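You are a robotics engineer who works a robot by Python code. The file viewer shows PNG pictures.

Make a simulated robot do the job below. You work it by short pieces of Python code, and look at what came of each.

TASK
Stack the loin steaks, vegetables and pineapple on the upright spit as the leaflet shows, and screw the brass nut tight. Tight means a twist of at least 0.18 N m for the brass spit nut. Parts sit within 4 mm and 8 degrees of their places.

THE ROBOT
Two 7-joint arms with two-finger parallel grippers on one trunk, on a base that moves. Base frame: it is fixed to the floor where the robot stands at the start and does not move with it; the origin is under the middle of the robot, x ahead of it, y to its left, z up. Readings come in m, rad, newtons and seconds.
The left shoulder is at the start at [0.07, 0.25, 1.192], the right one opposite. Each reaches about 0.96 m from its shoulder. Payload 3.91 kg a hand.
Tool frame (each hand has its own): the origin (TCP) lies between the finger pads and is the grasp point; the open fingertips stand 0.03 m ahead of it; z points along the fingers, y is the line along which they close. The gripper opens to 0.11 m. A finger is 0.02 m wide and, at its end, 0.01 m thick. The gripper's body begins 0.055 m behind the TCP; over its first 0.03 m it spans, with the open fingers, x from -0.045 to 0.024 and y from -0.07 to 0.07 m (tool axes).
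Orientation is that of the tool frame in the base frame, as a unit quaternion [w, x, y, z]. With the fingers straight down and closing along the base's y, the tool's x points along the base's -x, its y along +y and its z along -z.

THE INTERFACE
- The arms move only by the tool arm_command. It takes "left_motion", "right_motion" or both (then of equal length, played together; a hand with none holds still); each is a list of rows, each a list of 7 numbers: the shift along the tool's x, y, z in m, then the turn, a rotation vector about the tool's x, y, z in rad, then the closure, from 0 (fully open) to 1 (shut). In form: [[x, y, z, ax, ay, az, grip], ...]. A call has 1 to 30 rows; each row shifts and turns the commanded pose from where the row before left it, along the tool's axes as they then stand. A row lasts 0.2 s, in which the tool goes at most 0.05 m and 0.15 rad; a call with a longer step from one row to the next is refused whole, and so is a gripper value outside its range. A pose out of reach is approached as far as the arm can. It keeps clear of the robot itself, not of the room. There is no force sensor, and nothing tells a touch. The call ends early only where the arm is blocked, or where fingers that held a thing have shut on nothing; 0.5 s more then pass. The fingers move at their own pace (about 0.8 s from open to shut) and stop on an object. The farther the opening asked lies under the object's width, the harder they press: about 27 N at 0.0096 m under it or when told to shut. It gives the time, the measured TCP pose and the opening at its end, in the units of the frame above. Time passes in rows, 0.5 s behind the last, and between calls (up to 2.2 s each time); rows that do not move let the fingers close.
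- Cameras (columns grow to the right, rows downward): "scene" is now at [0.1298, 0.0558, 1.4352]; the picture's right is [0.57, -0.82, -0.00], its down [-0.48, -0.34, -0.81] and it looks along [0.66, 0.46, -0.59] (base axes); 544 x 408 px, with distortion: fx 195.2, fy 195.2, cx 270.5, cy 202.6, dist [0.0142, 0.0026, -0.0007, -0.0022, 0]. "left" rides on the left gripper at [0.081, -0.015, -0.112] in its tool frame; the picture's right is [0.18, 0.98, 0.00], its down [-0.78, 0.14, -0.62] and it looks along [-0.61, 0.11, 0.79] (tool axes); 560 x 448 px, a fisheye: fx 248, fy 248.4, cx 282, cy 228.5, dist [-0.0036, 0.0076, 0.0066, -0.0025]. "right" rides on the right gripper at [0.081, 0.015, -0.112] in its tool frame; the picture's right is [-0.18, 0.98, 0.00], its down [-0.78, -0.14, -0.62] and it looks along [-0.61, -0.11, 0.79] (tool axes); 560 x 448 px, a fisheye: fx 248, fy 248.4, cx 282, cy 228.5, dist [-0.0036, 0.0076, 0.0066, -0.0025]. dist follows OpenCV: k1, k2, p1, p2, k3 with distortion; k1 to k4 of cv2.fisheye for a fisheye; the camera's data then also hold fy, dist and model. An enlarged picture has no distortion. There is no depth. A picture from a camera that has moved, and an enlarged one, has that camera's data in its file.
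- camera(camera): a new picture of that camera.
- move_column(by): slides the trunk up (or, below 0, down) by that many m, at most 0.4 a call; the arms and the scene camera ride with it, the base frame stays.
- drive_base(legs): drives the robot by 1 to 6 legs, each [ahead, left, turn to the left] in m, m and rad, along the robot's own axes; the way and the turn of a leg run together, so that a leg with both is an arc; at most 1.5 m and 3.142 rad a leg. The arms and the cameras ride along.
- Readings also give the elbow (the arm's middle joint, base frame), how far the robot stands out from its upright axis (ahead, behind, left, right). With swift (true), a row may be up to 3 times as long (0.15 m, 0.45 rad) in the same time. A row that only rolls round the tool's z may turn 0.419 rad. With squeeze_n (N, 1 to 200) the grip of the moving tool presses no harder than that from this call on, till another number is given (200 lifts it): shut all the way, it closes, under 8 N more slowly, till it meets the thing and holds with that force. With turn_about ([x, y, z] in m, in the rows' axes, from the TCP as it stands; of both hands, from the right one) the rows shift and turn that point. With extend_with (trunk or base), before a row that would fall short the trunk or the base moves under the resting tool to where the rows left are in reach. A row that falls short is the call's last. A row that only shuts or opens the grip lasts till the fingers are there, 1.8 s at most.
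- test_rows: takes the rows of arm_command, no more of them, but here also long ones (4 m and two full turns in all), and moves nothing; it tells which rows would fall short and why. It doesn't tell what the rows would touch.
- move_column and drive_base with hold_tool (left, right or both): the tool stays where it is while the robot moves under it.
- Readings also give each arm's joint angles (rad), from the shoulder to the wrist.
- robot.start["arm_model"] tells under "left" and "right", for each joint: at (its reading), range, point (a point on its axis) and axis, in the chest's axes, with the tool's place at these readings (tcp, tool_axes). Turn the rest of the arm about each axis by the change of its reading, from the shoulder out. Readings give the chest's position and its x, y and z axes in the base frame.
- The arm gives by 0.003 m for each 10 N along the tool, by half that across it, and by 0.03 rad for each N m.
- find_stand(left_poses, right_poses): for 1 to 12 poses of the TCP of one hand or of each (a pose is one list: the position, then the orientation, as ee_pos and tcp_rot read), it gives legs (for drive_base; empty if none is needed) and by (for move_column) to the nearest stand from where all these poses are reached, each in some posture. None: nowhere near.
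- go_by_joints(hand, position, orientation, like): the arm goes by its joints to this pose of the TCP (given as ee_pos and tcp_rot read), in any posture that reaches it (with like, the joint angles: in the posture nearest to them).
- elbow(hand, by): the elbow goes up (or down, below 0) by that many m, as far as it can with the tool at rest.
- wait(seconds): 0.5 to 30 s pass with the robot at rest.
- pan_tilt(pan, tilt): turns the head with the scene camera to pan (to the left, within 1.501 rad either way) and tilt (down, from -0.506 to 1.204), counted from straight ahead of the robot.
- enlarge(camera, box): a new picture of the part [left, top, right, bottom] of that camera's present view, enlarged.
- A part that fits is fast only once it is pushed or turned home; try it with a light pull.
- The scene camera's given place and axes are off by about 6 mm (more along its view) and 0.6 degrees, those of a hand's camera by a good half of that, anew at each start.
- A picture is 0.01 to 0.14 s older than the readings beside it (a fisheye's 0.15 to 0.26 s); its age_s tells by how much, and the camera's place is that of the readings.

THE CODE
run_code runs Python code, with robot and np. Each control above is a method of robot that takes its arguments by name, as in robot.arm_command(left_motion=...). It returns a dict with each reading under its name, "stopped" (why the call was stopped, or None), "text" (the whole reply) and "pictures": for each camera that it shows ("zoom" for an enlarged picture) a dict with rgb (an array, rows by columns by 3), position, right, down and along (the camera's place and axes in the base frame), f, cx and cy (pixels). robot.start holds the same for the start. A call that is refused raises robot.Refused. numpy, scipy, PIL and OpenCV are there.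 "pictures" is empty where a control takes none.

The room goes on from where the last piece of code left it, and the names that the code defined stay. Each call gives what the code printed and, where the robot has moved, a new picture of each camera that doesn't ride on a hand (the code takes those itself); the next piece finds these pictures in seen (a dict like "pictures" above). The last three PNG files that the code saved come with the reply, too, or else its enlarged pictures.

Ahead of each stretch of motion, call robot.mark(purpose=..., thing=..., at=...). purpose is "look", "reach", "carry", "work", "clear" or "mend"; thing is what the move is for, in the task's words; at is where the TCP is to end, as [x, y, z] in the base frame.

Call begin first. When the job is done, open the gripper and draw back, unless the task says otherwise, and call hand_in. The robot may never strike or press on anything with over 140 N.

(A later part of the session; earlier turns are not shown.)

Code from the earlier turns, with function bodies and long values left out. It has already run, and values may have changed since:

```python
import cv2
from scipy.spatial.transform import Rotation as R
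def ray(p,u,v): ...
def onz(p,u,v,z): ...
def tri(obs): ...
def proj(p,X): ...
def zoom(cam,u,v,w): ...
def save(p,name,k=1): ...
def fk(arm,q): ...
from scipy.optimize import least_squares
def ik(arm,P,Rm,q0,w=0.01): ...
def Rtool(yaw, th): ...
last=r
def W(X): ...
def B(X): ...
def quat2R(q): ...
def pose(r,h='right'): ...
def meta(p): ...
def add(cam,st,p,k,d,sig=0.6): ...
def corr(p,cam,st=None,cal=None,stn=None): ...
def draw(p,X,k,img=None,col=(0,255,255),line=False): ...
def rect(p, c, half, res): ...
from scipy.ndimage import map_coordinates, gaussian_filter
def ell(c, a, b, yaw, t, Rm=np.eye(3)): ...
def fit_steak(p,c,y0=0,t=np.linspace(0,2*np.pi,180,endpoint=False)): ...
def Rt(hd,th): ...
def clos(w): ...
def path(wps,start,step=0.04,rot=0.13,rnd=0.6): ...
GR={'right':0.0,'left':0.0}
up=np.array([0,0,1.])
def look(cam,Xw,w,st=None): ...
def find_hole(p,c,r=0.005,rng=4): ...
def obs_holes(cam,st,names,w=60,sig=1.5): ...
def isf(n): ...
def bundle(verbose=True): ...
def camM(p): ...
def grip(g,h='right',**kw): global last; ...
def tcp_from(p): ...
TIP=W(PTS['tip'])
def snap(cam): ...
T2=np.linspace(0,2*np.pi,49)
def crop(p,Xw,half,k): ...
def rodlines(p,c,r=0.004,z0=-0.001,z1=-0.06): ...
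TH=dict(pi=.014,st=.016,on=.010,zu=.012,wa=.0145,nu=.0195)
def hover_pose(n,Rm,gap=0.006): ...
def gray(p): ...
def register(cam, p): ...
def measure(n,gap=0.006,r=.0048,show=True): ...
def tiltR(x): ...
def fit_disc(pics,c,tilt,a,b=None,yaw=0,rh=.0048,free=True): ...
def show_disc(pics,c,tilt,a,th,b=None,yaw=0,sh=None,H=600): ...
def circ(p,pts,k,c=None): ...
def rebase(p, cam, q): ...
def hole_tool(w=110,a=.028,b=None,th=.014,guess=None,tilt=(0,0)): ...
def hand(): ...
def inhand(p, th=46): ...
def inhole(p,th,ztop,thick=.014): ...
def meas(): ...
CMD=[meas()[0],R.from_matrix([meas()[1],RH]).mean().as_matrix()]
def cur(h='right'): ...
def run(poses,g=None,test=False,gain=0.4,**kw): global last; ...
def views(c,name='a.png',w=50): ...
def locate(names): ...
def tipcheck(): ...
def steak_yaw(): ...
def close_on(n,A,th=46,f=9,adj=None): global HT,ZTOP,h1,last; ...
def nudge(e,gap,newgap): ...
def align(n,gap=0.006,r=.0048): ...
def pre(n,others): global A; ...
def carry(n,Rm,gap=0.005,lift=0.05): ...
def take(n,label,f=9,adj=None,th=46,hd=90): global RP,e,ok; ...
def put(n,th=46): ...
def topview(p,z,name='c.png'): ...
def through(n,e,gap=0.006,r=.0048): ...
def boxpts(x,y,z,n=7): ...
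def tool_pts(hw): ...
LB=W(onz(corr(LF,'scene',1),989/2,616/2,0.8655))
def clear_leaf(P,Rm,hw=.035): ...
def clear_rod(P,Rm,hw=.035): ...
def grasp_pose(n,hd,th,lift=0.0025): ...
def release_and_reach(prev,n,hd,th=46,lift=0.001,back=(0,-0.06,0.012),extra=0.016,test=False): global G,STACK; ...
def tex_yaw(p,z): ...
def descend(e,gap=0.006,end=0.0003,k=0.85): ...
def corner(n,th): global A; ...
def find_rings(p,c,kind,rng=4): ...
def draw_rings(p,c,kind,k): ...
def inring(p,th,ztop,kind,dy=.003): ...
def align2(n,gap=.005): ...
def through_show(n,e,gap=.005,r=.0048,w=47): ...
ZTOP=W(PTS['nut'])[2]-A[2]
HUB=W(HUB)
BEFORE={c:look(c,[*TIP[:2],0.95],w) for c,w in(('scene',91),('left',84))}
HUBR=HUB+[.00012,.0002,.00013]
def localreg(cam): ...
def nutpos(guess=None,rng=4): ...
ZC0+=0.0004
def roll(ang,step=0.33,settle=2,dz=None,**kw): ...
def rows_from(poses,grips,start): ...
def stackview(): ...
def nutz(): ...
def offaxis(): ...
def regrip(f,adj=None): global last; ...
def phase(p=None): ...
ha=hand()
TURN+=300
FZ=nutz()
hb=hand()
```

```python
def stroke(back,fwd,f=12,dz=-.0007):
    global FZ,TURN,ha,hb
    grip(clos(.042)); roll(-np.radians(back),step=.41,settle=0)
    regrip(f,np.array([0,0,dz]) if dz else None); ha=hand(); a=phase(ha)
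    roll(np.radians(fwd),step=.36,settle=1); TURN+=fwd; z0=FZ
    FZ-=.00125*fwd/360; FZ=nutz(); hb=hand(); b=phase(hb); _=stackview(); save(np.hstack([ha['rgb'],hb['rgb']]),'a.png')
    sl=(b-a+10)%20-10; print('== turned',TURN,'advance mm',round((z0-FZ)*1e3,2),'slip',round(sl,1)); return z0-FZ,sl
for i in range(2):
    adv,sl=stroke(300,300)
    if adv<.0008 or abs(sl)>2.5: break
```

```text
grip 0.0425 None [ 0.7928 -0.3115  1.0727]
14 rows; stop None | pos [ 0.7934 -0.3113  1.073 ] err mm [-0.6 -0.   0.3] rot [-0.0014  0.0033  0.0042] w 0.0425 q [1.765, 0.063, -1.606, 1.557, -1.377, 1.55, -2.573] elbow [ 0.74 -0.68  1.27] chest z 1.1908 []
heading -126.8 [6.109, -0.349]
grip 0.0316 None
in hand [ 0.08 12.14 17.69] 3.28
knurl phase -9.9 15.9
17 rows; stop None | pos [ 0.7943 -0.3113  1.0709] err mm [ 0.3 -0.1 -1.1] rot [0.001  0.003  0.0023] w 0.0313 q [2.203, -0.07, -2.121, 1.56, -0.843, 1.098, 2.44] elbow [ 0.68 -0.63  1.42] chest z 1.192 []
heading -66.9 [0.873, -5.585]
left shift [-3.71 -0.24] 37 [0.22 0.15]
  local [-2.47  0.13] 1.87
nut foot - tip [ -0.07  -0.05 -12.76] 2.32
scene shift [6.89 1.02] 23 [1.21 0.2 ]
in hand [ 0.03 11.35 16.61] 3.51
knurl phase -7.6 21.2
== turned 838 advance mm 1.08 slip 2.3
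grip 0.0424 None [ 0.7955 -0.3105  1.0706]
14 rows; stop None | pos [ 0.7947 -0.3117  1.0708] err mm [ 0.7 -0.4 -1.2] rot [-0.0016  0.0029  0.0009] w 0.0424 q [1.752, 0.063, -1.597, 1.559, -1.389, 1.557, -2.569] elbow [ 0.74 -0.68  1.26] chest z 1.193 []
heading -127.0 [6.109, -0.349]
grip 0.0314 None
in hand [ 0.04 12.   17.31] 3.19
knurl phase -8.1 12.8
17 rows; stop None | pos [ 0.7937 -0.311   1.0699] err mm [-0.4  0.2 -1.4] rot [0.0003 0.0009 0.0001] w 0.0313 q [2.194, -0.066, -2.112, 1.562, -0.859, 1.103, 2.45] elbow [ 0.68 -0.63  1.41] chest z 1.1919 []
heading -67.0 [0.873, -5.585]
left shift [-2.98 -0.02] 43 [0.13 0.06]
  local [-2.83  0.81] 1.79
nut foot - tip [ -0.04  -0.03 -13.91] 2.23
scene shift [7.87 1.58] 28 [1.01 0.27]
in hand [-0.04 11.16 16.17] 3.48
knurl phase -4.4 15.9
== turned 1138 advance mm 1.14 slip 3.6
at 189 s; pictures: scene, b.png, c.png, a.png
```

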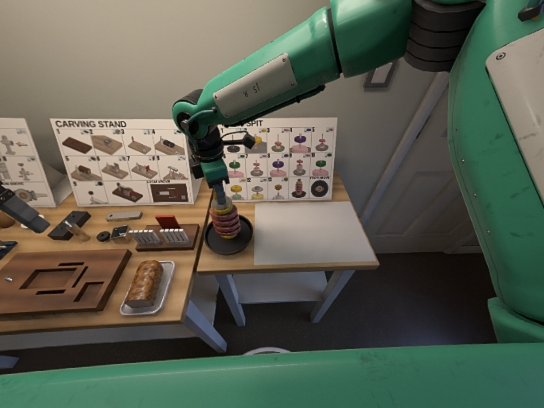

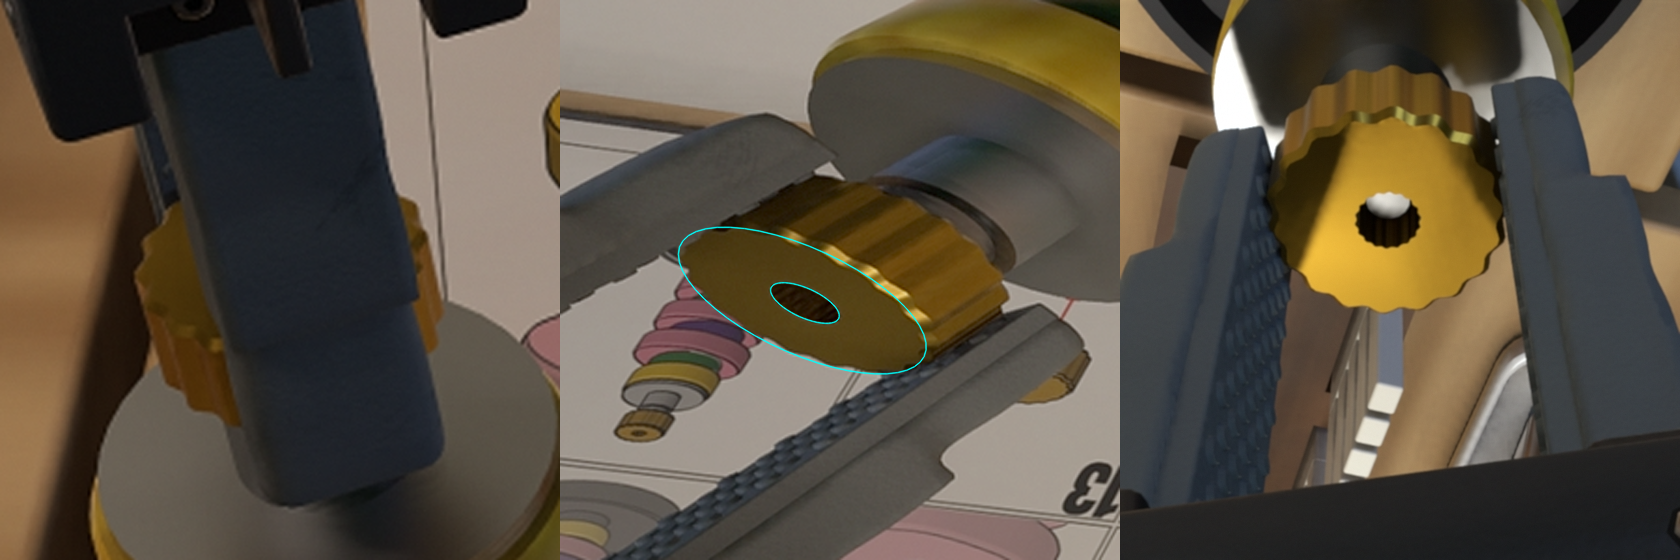

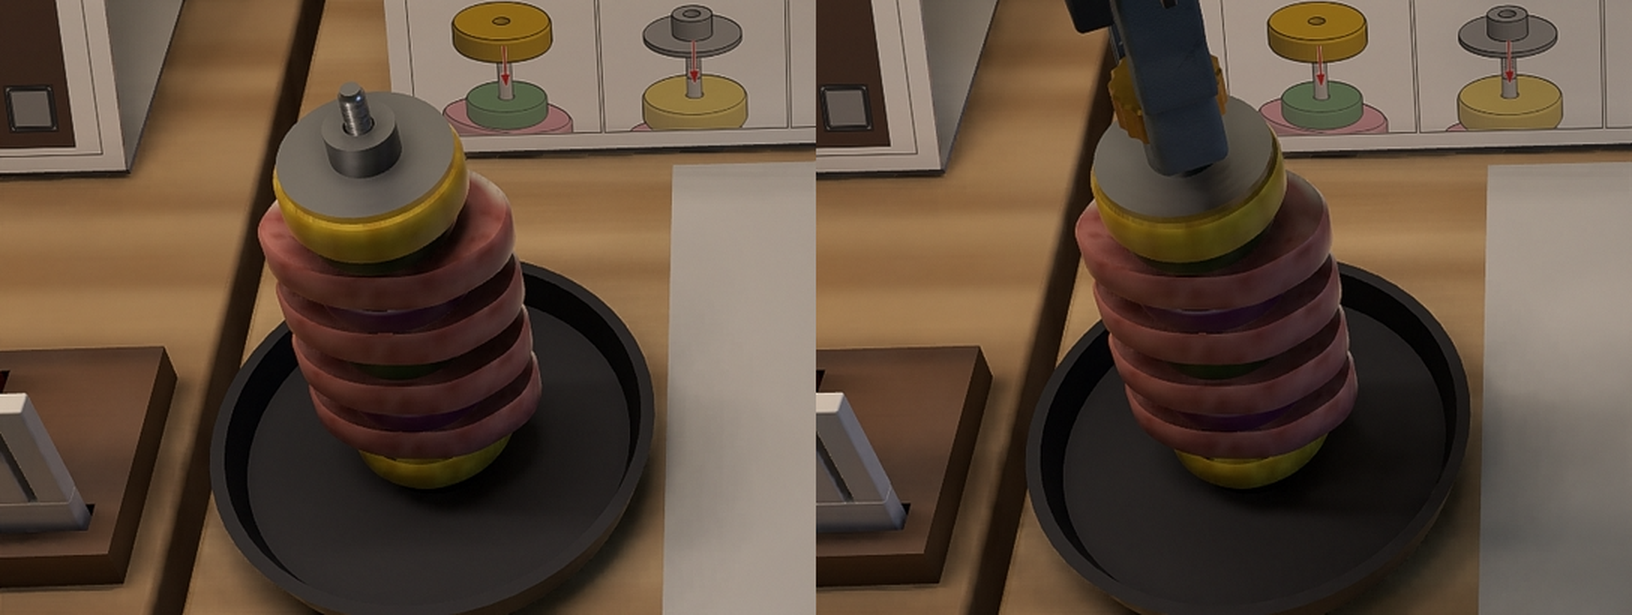

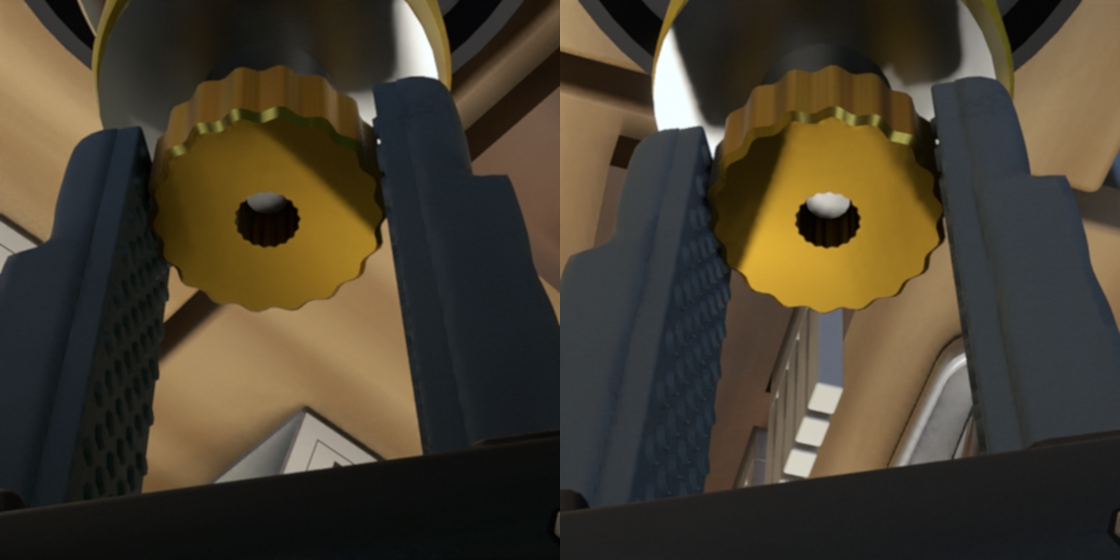

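```python
q=localreg('left'); p=rebase(look('left',HUB,16),'left',q); p['rgb']=255*(p['rgb']/255.)**.6
foot=np.array([*TIP[:2],TIP[2]+FZ])
im=draw(p,B(ell(HUBR,.011,.011,0,T2)),1.5,line=True); draw(p,B(ell(foot,.009,.009,0,T2)),1.5,im,line=True,col=(255,0,255))
save(np.hstack([im,draw(p,B([HUBR]),1.5)]),'a.png')
def unwrap(p,z):
    t=np.radians(np.arange(20,190,.25)); zs=np.linspace(z-.014,z-.002,30)
    X=np.stack([ell([*TIP[:2],z_],.039,.0265,0,t) for z_ in zs]).reshape(-1,3); uv=proj(p,B(X)).reshape(30,-1,2).astype('float32')
    return cv2.remap(np.asarray(p['rgb']).astype('float32'),uv[...,0],uv[...,1],cv2.INTER_CUBIC)
ZS=HUB[2]-.0145-.0145-.012
def steak_turn():
    q=register('scene',snap('scene')); p=rebase(look('scene',[*TIP[:2],0.97],64),'scene',q)
    ql=register('left',snap('left')); pl=rebase(look('left',[*TIP[:2],0.97],50),'left',ql)
    return p,pl
SREF=steak_turn()
def turn_check(name='c.png'):
    now=steak_turn(); ims=[]
    for a,b in zip(SREF,now):
        ra=rect(a,[*TIP[:2],ZS],.06,.0002); rb=rect(b,[*TIP[:2],ZS],.06,.0002)
        def feat(im):
            g=im.astype('float32'); g=gaussian_filter((g[...,0]-g[...,1])/(g.sum(2)+15),1.5); return (g-gaussian_filter(g,8)).astype('float32')
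        fa,fb=feat(ra),feat(rb); yy,xx=np.mgrid[:600,:600]; rr=np.hypot(xx-300,yy-300)
        m=(rr>150)&(rr<215)&(np.abs(yy-300)<110); best=[]
        for d in np.arange(-40,40.1,.5):
            ar=cv2.warpAffine(fa,cv2.getRotationMatrix2D((299.5,299.5),d,1),(600,600)); best.append((np.corrcoef(ar[m],fb[m])[0,1],d))
        print('top steak turned',max(best)[1],'deg, match',round(max(best)[0],2))
        ed=cv2.Canny(cv2.GaussianBlur(ra,(5,5),0),15,35); rb=rb.copy(); rb[ed>0]=(0,255,255); ims.append(rb)
    save(np.hstack(ims),name); return max(best)[1]
turn_check()
```

```text
left shift [-2.98 -0.02] 43 [0.14 0.06]
  local [-2.7   0.77] 1.78
scene shift [7.87 1.59] 28 [1.01 0.27]
left shift [-2.98 -0.02] 43 [0.14 0.06]
scene shift [7.86 1.59] 28 [1.01 0.27]
left shift [-2.99 -0.02] 43 [0.14 0.06]
top steak turned 0.0 deg, match 0.97
top steak turned 0.0 deg, match 0.98
at 189 s; pictures: a.png, c.png
```

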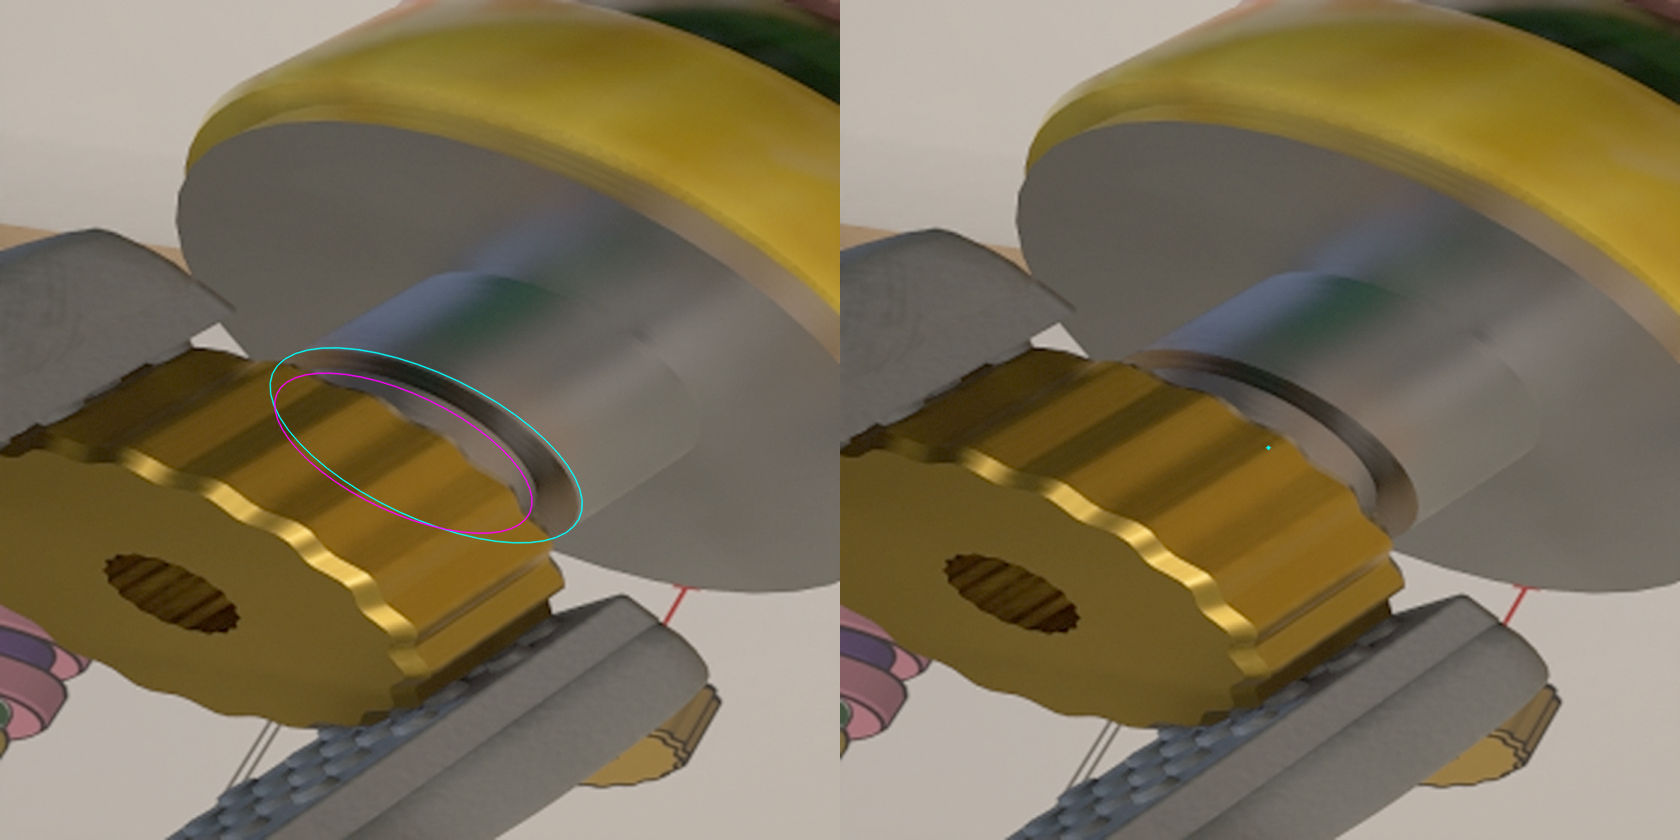

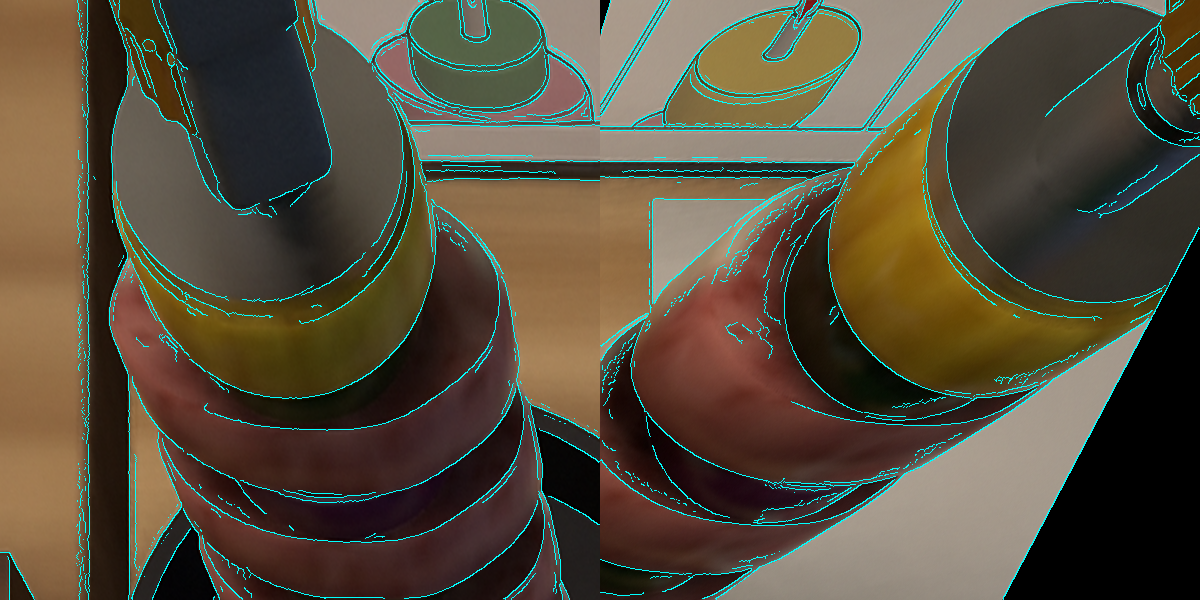

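```python
import io,contextlib
def quiet(fn,*a,**k):
    s=io.StringIO()
    with contextlib.redirect_stdout(s): r=fn(*a,**k)
    return r,s.getvalue()
def small(deg):
    global TURN
    a,_=quiet(phase); _,txt=quiet(roll,np.radians(deg),step=.2,settle=1); TURN+=deg
    b,t2=quiet(phase); sl=(b-a+3)%20-3; tc,t3=quiet(turn_check)
    print(TURN,'slip',round(sl,1),'|',' '.join(l for l in t3.splitlines() if 'steak' in l),'|',txt[txt.index('err mm'):txt.index(' q ')],txt.splitlines()[-1],'|',t2.replace('\n',' '))
    return sl,tc
grip(clos(.042)); roll(-np.radians(312),step=.41,settle=0)
regrip(12,np.array([0,0,-.0009])); a=phase()
roll(np.radians(215),step=.33,settle=1); TURN+=215; FZ-=.00075; b=phase(); tc=turn_check(); sl=(b-a+3)%20-3; print('slip',sl)
if abs(tc)<1.1 and sl<5:
    for i in range(7):
        sl,tc=small(15)
        if sl>3 or abs(tc)>1.1: break
FZ=nutz()
```

```text
grip 0.0419 None [ 0.7949 -0.3108  1.0718]
15 rows; stop None | pos [ 0.7937 -0.3115  1.0707] err mm [-0.3 -0.3 -0.6] rot [0.0001 0.0003 0.0091] w 0.0419 q [1.745, 0.066, -1.585, 1.562, -1.401, 1.566, -2.782] elbow [ 0.74 -0.68  1.26] chest z 1.1907 []
heading -114.5 [6.283, -0.175]
grip 0.0316 None
in hand [ 0.05 11.23 17.07] 3.21
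knurl phase 3.8 11.3
14 rows; stop None | pos [ 0.7936 -0.3105  1.0682] err mm [-0.4  0.7 -2.3] rot [ 0.0022 -0.0006  0.0004] w 0.0316 q [1.984, 0.028, -1.868, 1.564, -1.143, 1.309, 0.901] elbow [ 0.72 -0.67  1.35] chest z 1.1913 []
heading 30.0 [2.443, -3.84]
in hand [-0.15 10.94 16.32] 2.03
knurl phase 5.9 1.4
scene shift [7.22 1.79] 28 [0.42 0.08]
left shift [-3.01  0.03] 47 [0.14 0.05]
top steak turned 0.0 deg, match 0.94
top steak turned 0.0 deg, match 0.95
slip 2.1045486287090185
1368 slip 0.3 | top steak turned 0.0 deg, match 0.94 top steak turned 0.0 deg, match 0.96 | err mm [-0.2  0.5 -1.4] rot [0.0018 0.0001 0.0019] w 0.0316 heading 15.1 [2.269, -4.189] | in hand [-0.07 10.89 16.32] 2.54 knurl phase 6.5 2.7 
1383 slip -1.2 | top steak turned 0.0 deg, match 0.9 top steak turned 0.0 deg, match 0.97 | err mm [-0.6  0.5 -1.4] rot [0.0009 0.0007 0.0052] w 0.0316 heading 0.3 [1.92, -4.363] | in hand [-0.04 10.86 16.32] 2.97 knurl phase 5.3 7.8 
1398 slip -0.0 | top steak turned 0.0 deg, match 0.93 top steak turned 0.0 deg, match 0.93 | err mm [ 0.7 -0.3 -1.9] rot [0.0019 0.0022 0.0042] w 0.0316 heading -14.8 [1.745, -4.712] | in hand [-0.07 10.88 16.32] 3.44 knurl phase 5.3 13.6 
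1413 slip 0.6 | top steak turned 0.0 deg, match 0.9 top steak turned 0.0 deg, match 0.95 | err mm [ 0.1  1.  -1.4] rot [-0.0041  0.0033  0.0051] w 0.0316 heading -29.7 [1.396, -4.887] | in hand [ 0.03 11.02 16.32] 3.62 knurl phase 5.9 16.2 
1428 slip 0.6 | top steak turned 0.5 deg, match 0.89 top steak turned -0.5 deg, match 0.89 | err mm [ 0.   0.4 -1.3] rot [-0.0045 -0.0027  0.002 ] w 0.0316 heading -44.9 [1.222, -5.236] | in hand [-0.01 11.24 16.32] 3.57 knurl phase 6.4 17.8 
1443 slip 8.0 | top steak turned 0.5 deg, match 0.9 top steak turned -0.5 deg, match 0.92 | err mm [0.2 0.4 0.3] rot [-0.0029 -0.0003 -0.001 ] w 0.0311 heading -60.1 [0.873, -5.411] | in hand [ 0.13 11.9  16.32] 3.46 knurl phase -5.6 14.8 
left shift [-3.21 -0.06] 43 [0.13 0.09]
  local [-2.32 -0.44] 1.8
nut foot - tip [  0.04   0.03 -14.68] 2.27
scene shift [5.87 2.92] 29 [0.87 0.13]
at 204 s; pictures: scene, c.png, b.png
```

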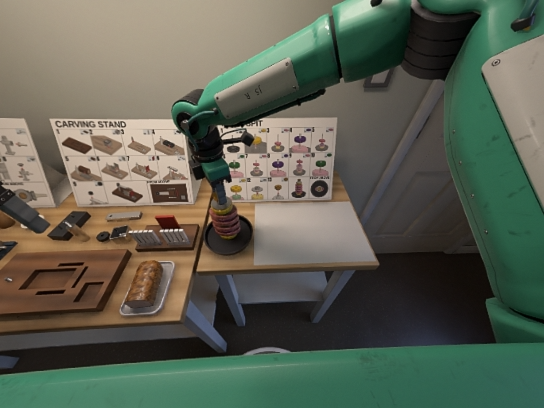

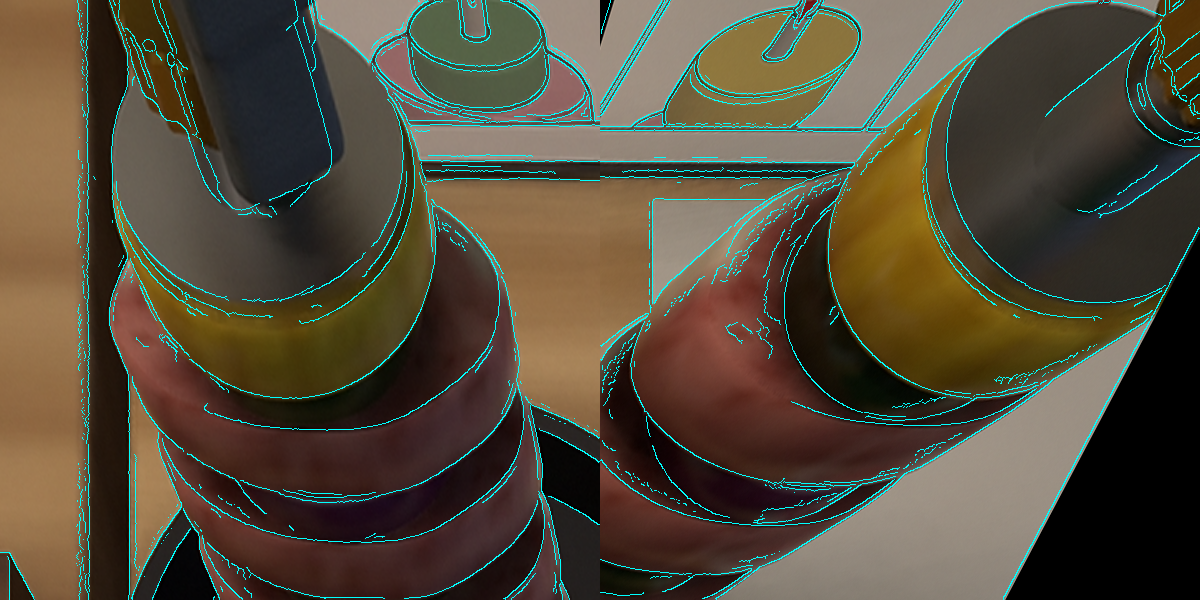

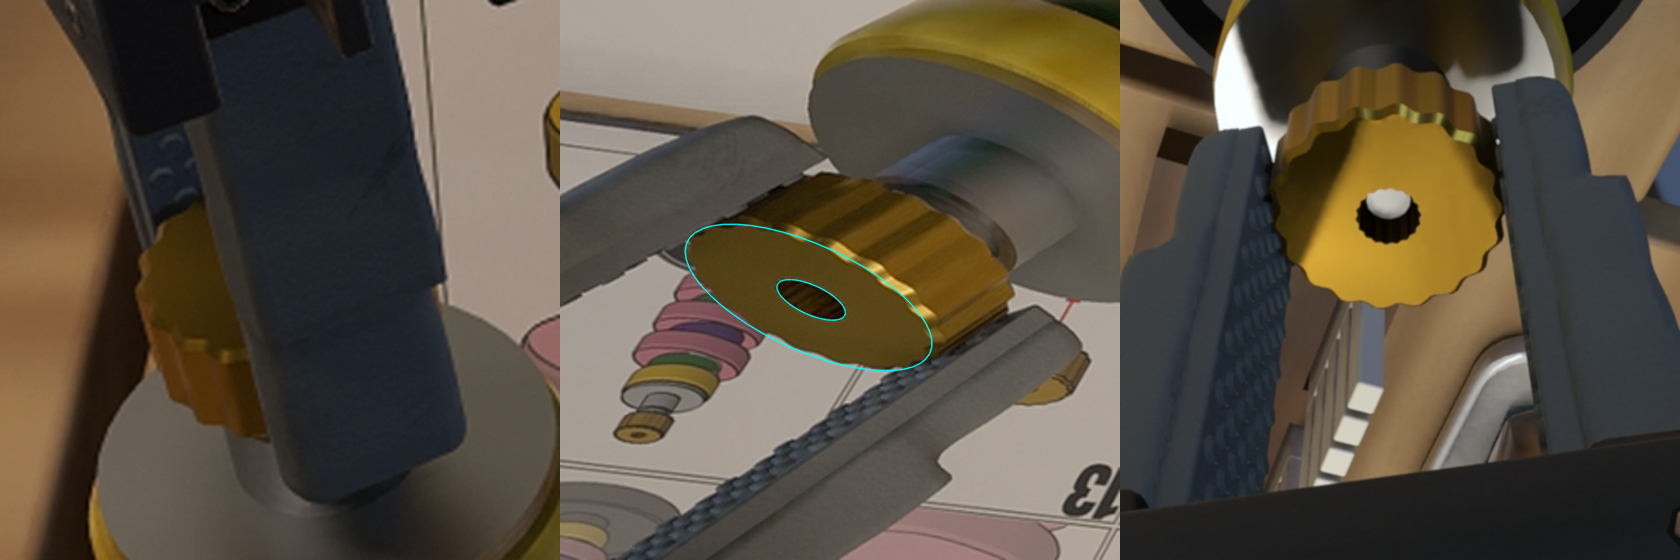

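```python
WB=[132.,10.,432.,290.]
def wide(): return robot.enlarge(camera='right',box=WB)['pictures']['zoom']
def nutangle():
    q=register('left',snap('left')); p=rebase(look('left',HUB+up*.018,16),'left',q); c,sc=find_rings(p,TIP+up*(TH['nu']+FZ),'nu',2); t=np.linspace(0,2*np.pi,360,endpoint=False); g=gray(p); out=0
    for r_ in(.0041,.0043,.0045):
        uv=proj(p,B(ell(c,r_,r_,0,t))); out+=(map_coordinates(g,[uv[:,1],uv[:,0]],order=1)*np.exp(18j*t)).mean()
    print('nut angle in the room (mod 20)',round(np.degrees(np.angle(out))/18,1),round(abs(out),1))
w0=wide(); nutangle(); a=phase(); print(last['right_joint angles'])
roll(np.radians(13),step=.08,settle=1,dz=np.zeros(3),squeeze_n=20); TURN+=13
b=phase(); print('slip',(b-a+3)%20-3); nutangle(); turn_check(); w1=wide(); FZ=nutz(); save(w1,'a.png')
```

```text
left shift [-3.2  -0.08] 44 [0.14 0.09]
nut angle in the room (mod 20) 4.4 6.8
in hand [ 0.13 11.88 16.3 ] 3.47
knurl phase -5.6 15.0
[2.162, -0.049, -2.073, 1.562, -0.909, 1.136, 2.36]
6 rows; stop None | pos [ 0.7941 -0.3107  1.0702] err mm [ 0.1  0.5 -0.2] rot [ 0.0009 -0.0006  0.0066] w 0.0305 q [2.19, -0.063, -2.107, 1.566, -0.866, 1.107, 2.557] elbow [ 0.68 -0.63  1.42] chest z 1.1924 []
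heading -72.6 [0.698, -5.76]
in hand [ 0.2  12.21 16.3 ] 3.51
knurl phase -0.7 12.9
slip 4.8722155577250845
left shift [-3.6  -0.01] 39 [0.18 0.12]
nut angle in the room (mod 20) -3.5 5.7
scene shift [7.27 2.9 ] 21 [1.38 0.17]
left shift [-3.6  0. ] 39 [0.19 0.11]
top steak turned 0.0 deg, match 0.89
top steak turned -0.5 deg, match 0.93
left shift [-3.59 -0.  ] 39 [0.2  0.11]
  local [-2.59 -0.34] 1.79
nut foot - tip [ -0.03  -0.02 -14.73] 2.22
scene shift [7.27 2.89] 21 [1.38 0.17]
at 206 s; pictures: scene, c.png, b.png, a.png
```

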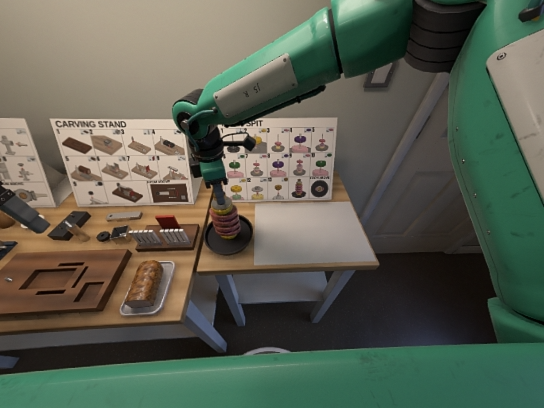

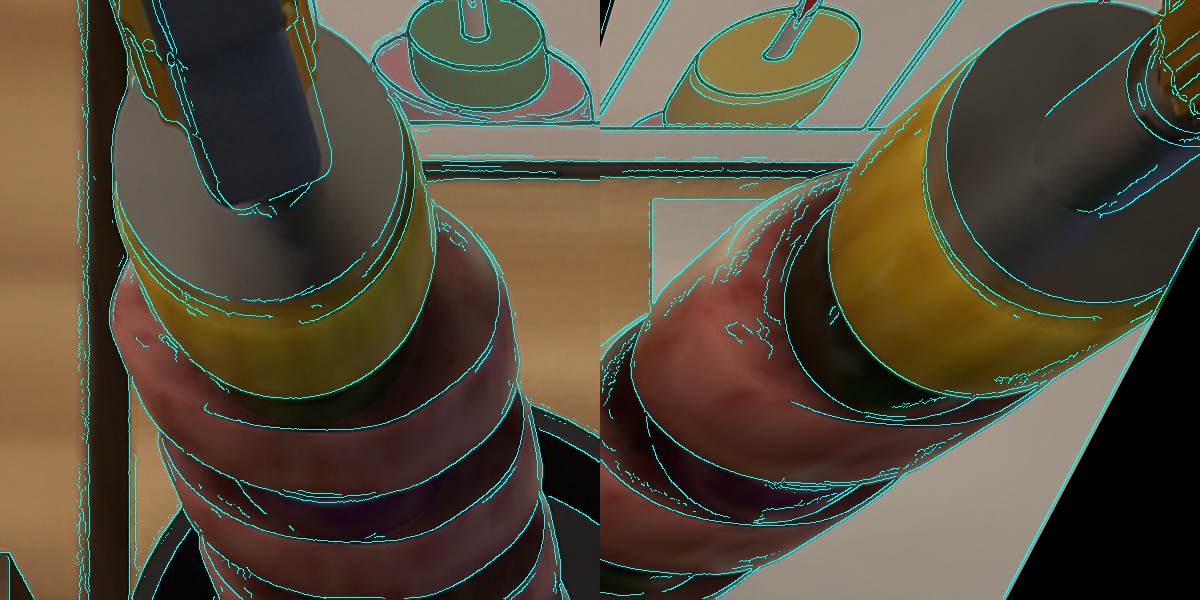

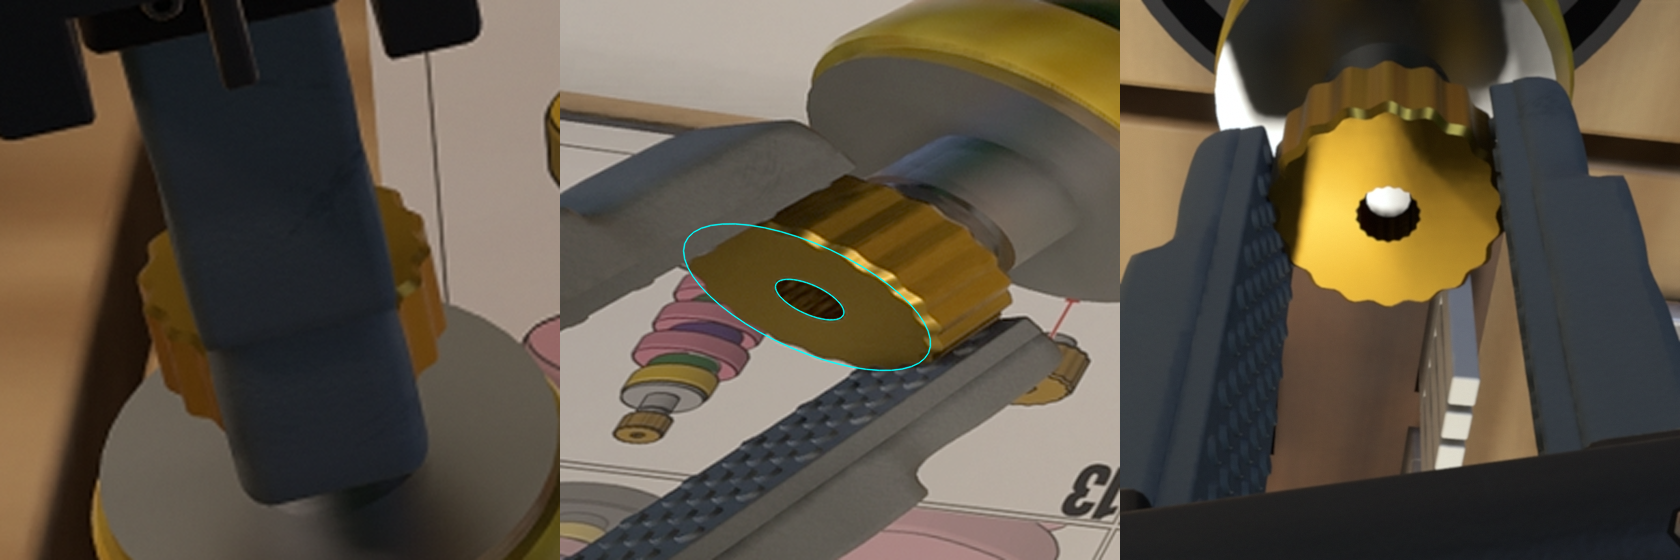

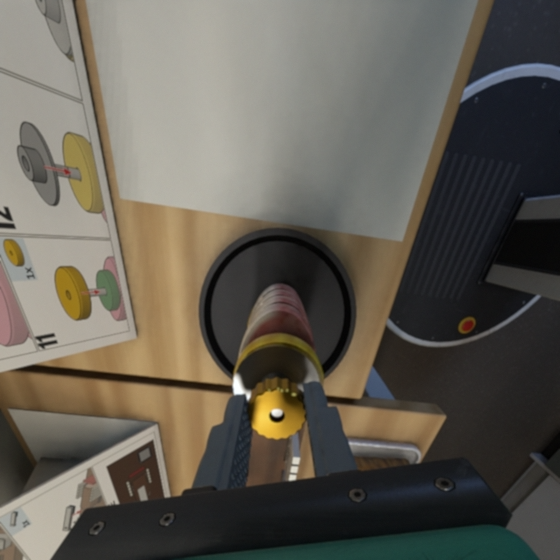

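```python
a=phase()
roll(np.radians(12),step=.08,settle=2,dz=np.zeros(3),squeeze_n=22); TURN+=12
b=phase(); print('slip',(b-a+3)%20-3); nutangle(); turn_check(); w1=wide(); h1=hand(); m1=meas()
grip(clos(.046)); w2=wide(); m2=meas(); nutangle(); c_=phase()
print('by readings',R.from_matrix(m2[1]@m1[1].T).as_rotvec(),(m2[0]-m1[0])*1e3)
def relmotion(wa,wb):
    pa=corr(wa,'right'); ga,gb=[np.clip(gray(w),0,255).astype('uint8') for w in(wa,wb)]
    pts=cv2.goodFeaturesToTrack(ga,400,.005,6); nx,st,_=cv2.calcOpticalFlowPyrLK(ga,gb,pts,None,winSize=(15,15),criteria=(3,60,.001))
    X=[];U=[]; a=np.radians(29.5); nl=np.array([-np.cos(a),0,np.sin(a)])
    for (u,v),n,s in zip(pts[:,0],nx[:,0],st[:,0]):
        if not s or v>445 or (180<u<370 and v>270): continue
        P=W(onz(pa,u,v,.864)); o,d=[W(k) for k in ray(pa,u,v)]
        if P[0]>.952: P=o+d*np.dot(LB-o,nl)/np.dot(d,nl)
        elif P[0]<.665 and P[1]<-.23: P=W(onz(pa,u,v,.25))
        X.append(B(P));U.append(n)
    X=np.array(X);U=np.array(U); c=B(TIP)
    s=least_squares(lambda x:(proj(pa,c+R.from_rotvec(x[3:]).inv().apply(X-c-x[:3]))-U).ravel(),np.zeros(6),x_scale=1e-3,loss='soft_l1',f_scale=.15)
    sd=np.sqrt(np.diag(np.linalg.inv(s.jac.T@s.jac)))*np.median(np.abs(s.fun))*1.5
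    print(len(X),'shift mm',(s.x[:3]*1e3).round(2),'rot',s.x[3:],'+-',sd[3:],'torque about',round(-s.x[5]/.03,2))
relmotion(w1,w2); FZ=nutz()
```

```text
in hand [ 0.19 12.18 16.24] 3.51
knurl phase -0.7 13.0
7 rows; stop None | pos [ 0.7943 -0.3113  1.0707] err mm [ 0.3 -0.1  0.2] rot [0.0025 0.0002 0.0068] w 0.0307 q [2.217, -0.079, -2.138, 1.564, -0.822, 1.08, 2.738] elbow [ 0.67 -0.62  1.42] chest z 1.1924 []
heading -84.6 [0.524, -5.934]
in hand [ 0.18 12.18 16.24] 3.6
knurl phase -1.2 10.8
slip -0.49831740244340494
left shift [-3.55 -0.12] 36 [0.18 0.11]
nut angle in the room (mod 20) 4.3 6.4
scene shift [7.   2.74] 29 [0.42 0.26]
left shift [-3.55 -0.12] 36 [0.18 0.12]
top steak turned 0.0 deg, match 0.89
top steak turned -0.5 deg, match 0.91
grip 0.0466 None [ 0.7929 -0.3104  1.0693]
left shift [-2.74 -0.01] 41 [0.15 0.08]
nut angle in the room (mod 20) 4.2 6.5
in hand [-0.93 11.82 16.24] 3.57
knurl phase -1.1 11.5
by readings [-0.0016  0.0026 -0.0008] [-0.9732 -0.0371 -1.7335]
128 shift mm [-0.5  -1.63  0.5 ] rot [-0.0013 -0.0005 -0.0021] +- [0.0019 0.0029 0.0028] torque about 0.07
left shift [-2.74 -0.01] 41 [0.14 0.08]
  local [-2.14 -0.6 ] 1.7
nut foot - tip [  0.1    0.07 -14.71] 2.22
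scene shift [6.25 2.49] 29 [0.29 0.26]
at 208 s; pictures: scene, c.png, b.png
```

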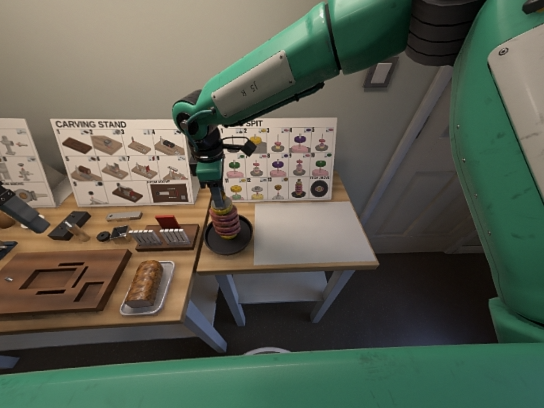

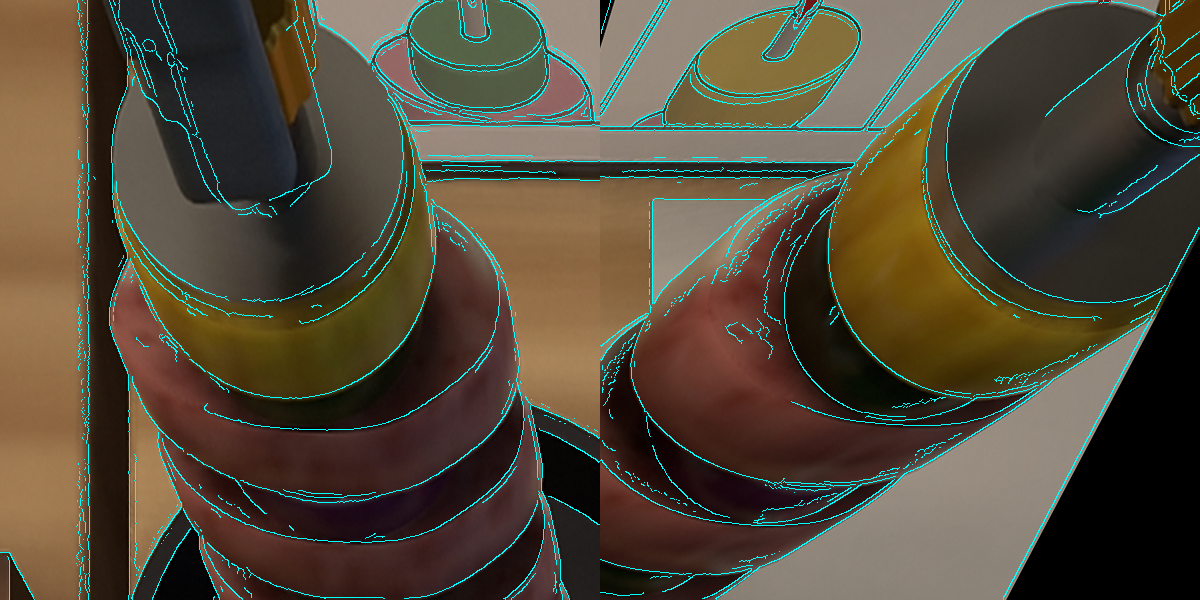

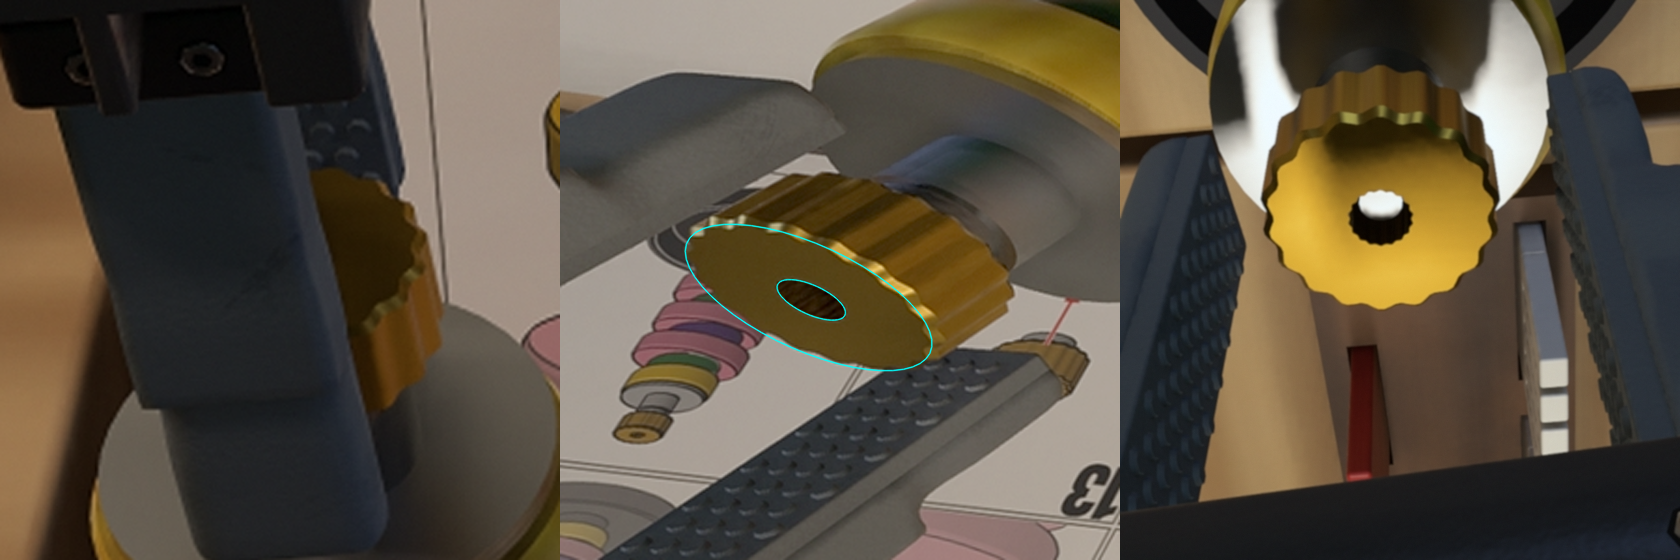

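```python
roll(-np.radians(180),step=.41,settle=1); o=offaxis(); phase()
y=CMD[1][:,1]; adj=0.6*y*np.dot(o,y)+np.array([0,.0003,0])
regrip(22,adj); phase(); nutangle(); print(R.from_matrix(meas()[1]@CMD[1].T).as_rotvec())
def small(deg):
    global TURN
    a,_=quiet(phase); _,txt=quiet(roll,np.radians(deg),step=.15,settle=1); TURN+=deg
    b,t2=quiet(phase); sl=(b-a+3)%20-3; tc,t3=quiet(turn_check); _,t4=quiet(nutangle); lag=R.from_matrix(meas()[1]@CMD[1].T).as_rotvec()[2]
    print(TURN,'slip',round(sl,1),'lag',round(lag,4),'|',' '.join(l[17:] for l in t3.splitlines() if 'steak' in l),'|',txt[txt.index('err mm'):txt.index(' q ')],txt.splitlines()[-1],'|',t2.replace('\n',' '),t4.splitlines()[-1][-10:])
    return sl,tc,lag
for d in(40,15,15,15,15,15,15,15,15,15):
    sl,tc,lag=small(d)
    if sl>3 or abs(tc)>1.6 or lag>.014: break
FZ=nutz()
```

```text
10 rows; stop None | pos [ 0.7944 -0.3125  1.0707] err mm [ 0.4 -1.3  0.3] rot [-0.0022 -0.0013  0.0075] w 0.0466 q [1.885, 0.051, -1.749, 1.562, -1.257, 1.422, -0.199] elbow [ 0.73 -0.67  1.31] chest z 1.1919 []
heading 95.4 [3.665, -2.793]
in hand [ 0.68 12.09 16.27] 2.01
nut - hand axis (work) mm [0.53 1.85 0.  ] tool [1.79 0.68 0.  ]
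in hand [ 0.7  12.09 16.27] 2.0
knurl phase 4.2 2.3
grip 0.0305 None
in hand [ 0.27 12.7  16.27] 1.92
knurl phase 0.1 1.5
left shift [-2.35 -0.19] 33 [0.16 0.16]
nut angle in the room (mod 20) 4.2 5.9
[ 0.0014 -0.0004 -0.0006]
1508 slip -0.3 lag 0.0044 | 0.5 deg, match 0.92 -0.5 deg, match 0.92 | err mm [-0.5  0.3  0.6] rot [-0.0003 -0.0021  0.0044] w 0.0305 heading 55.2 [2.967, -3.491] | in hand [ 0.23 12.75 16.27] 2.28 knurl phase -0.4 2.6  ) -2.0 1.0
1523 slip 1.0 lag 0.0092 | 0.0 deg, match 0.93 -0.5 deg, match 0.9 | err mm [-0.2  1.2  0.5] rot [-0.0024 -0.0003  0.0092] w 0.0305 heading 40.5 [2.618, -3.665] | in hand [ 0.23 12.74 16.27] 2.19 knurl phase 0.5 2.0  0) 9.0 0.3
1538 slip 1.8 lag 0.0074 | 0.5 deg, match 0.91 -0.5 deg, match 0.89 | err mm [-0.6  0.4  0. ] rot [-0.0033  0.0009  0.0074] w 0.0305 heading 25.4 [2.443, -4.014] | in hand [ 0.2  12.72 16.27] 2.19 knurl phase 2.5 1.5  ) -9.9 0.2
1553 slip 16.8 lag 0.0068 | 0.0 deg, match 0.91 -0.5 deg, match 0.91 | err mm [-0.8  0.2 -0.7] rot [-0.003  -0.0008  0.0068] w 0.0305 heading 10.4 [2.094, -4.189] | in hand [ 0.24 12.68 16.27] 2.84 knurl phase -0.5 3.9  ) -6.7 1.2
left shift [-2.07 -0.1 ] 35 [0.1  0.06]
  local [-0.6  -0.34] 1.44
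nut foot - tip [  0.9    0.67 -16.21] 1.07
scene shift [5.17 1.66] 20 [0.57 0.19]
at 216 s; pictures: scene, c.png, b.png
```

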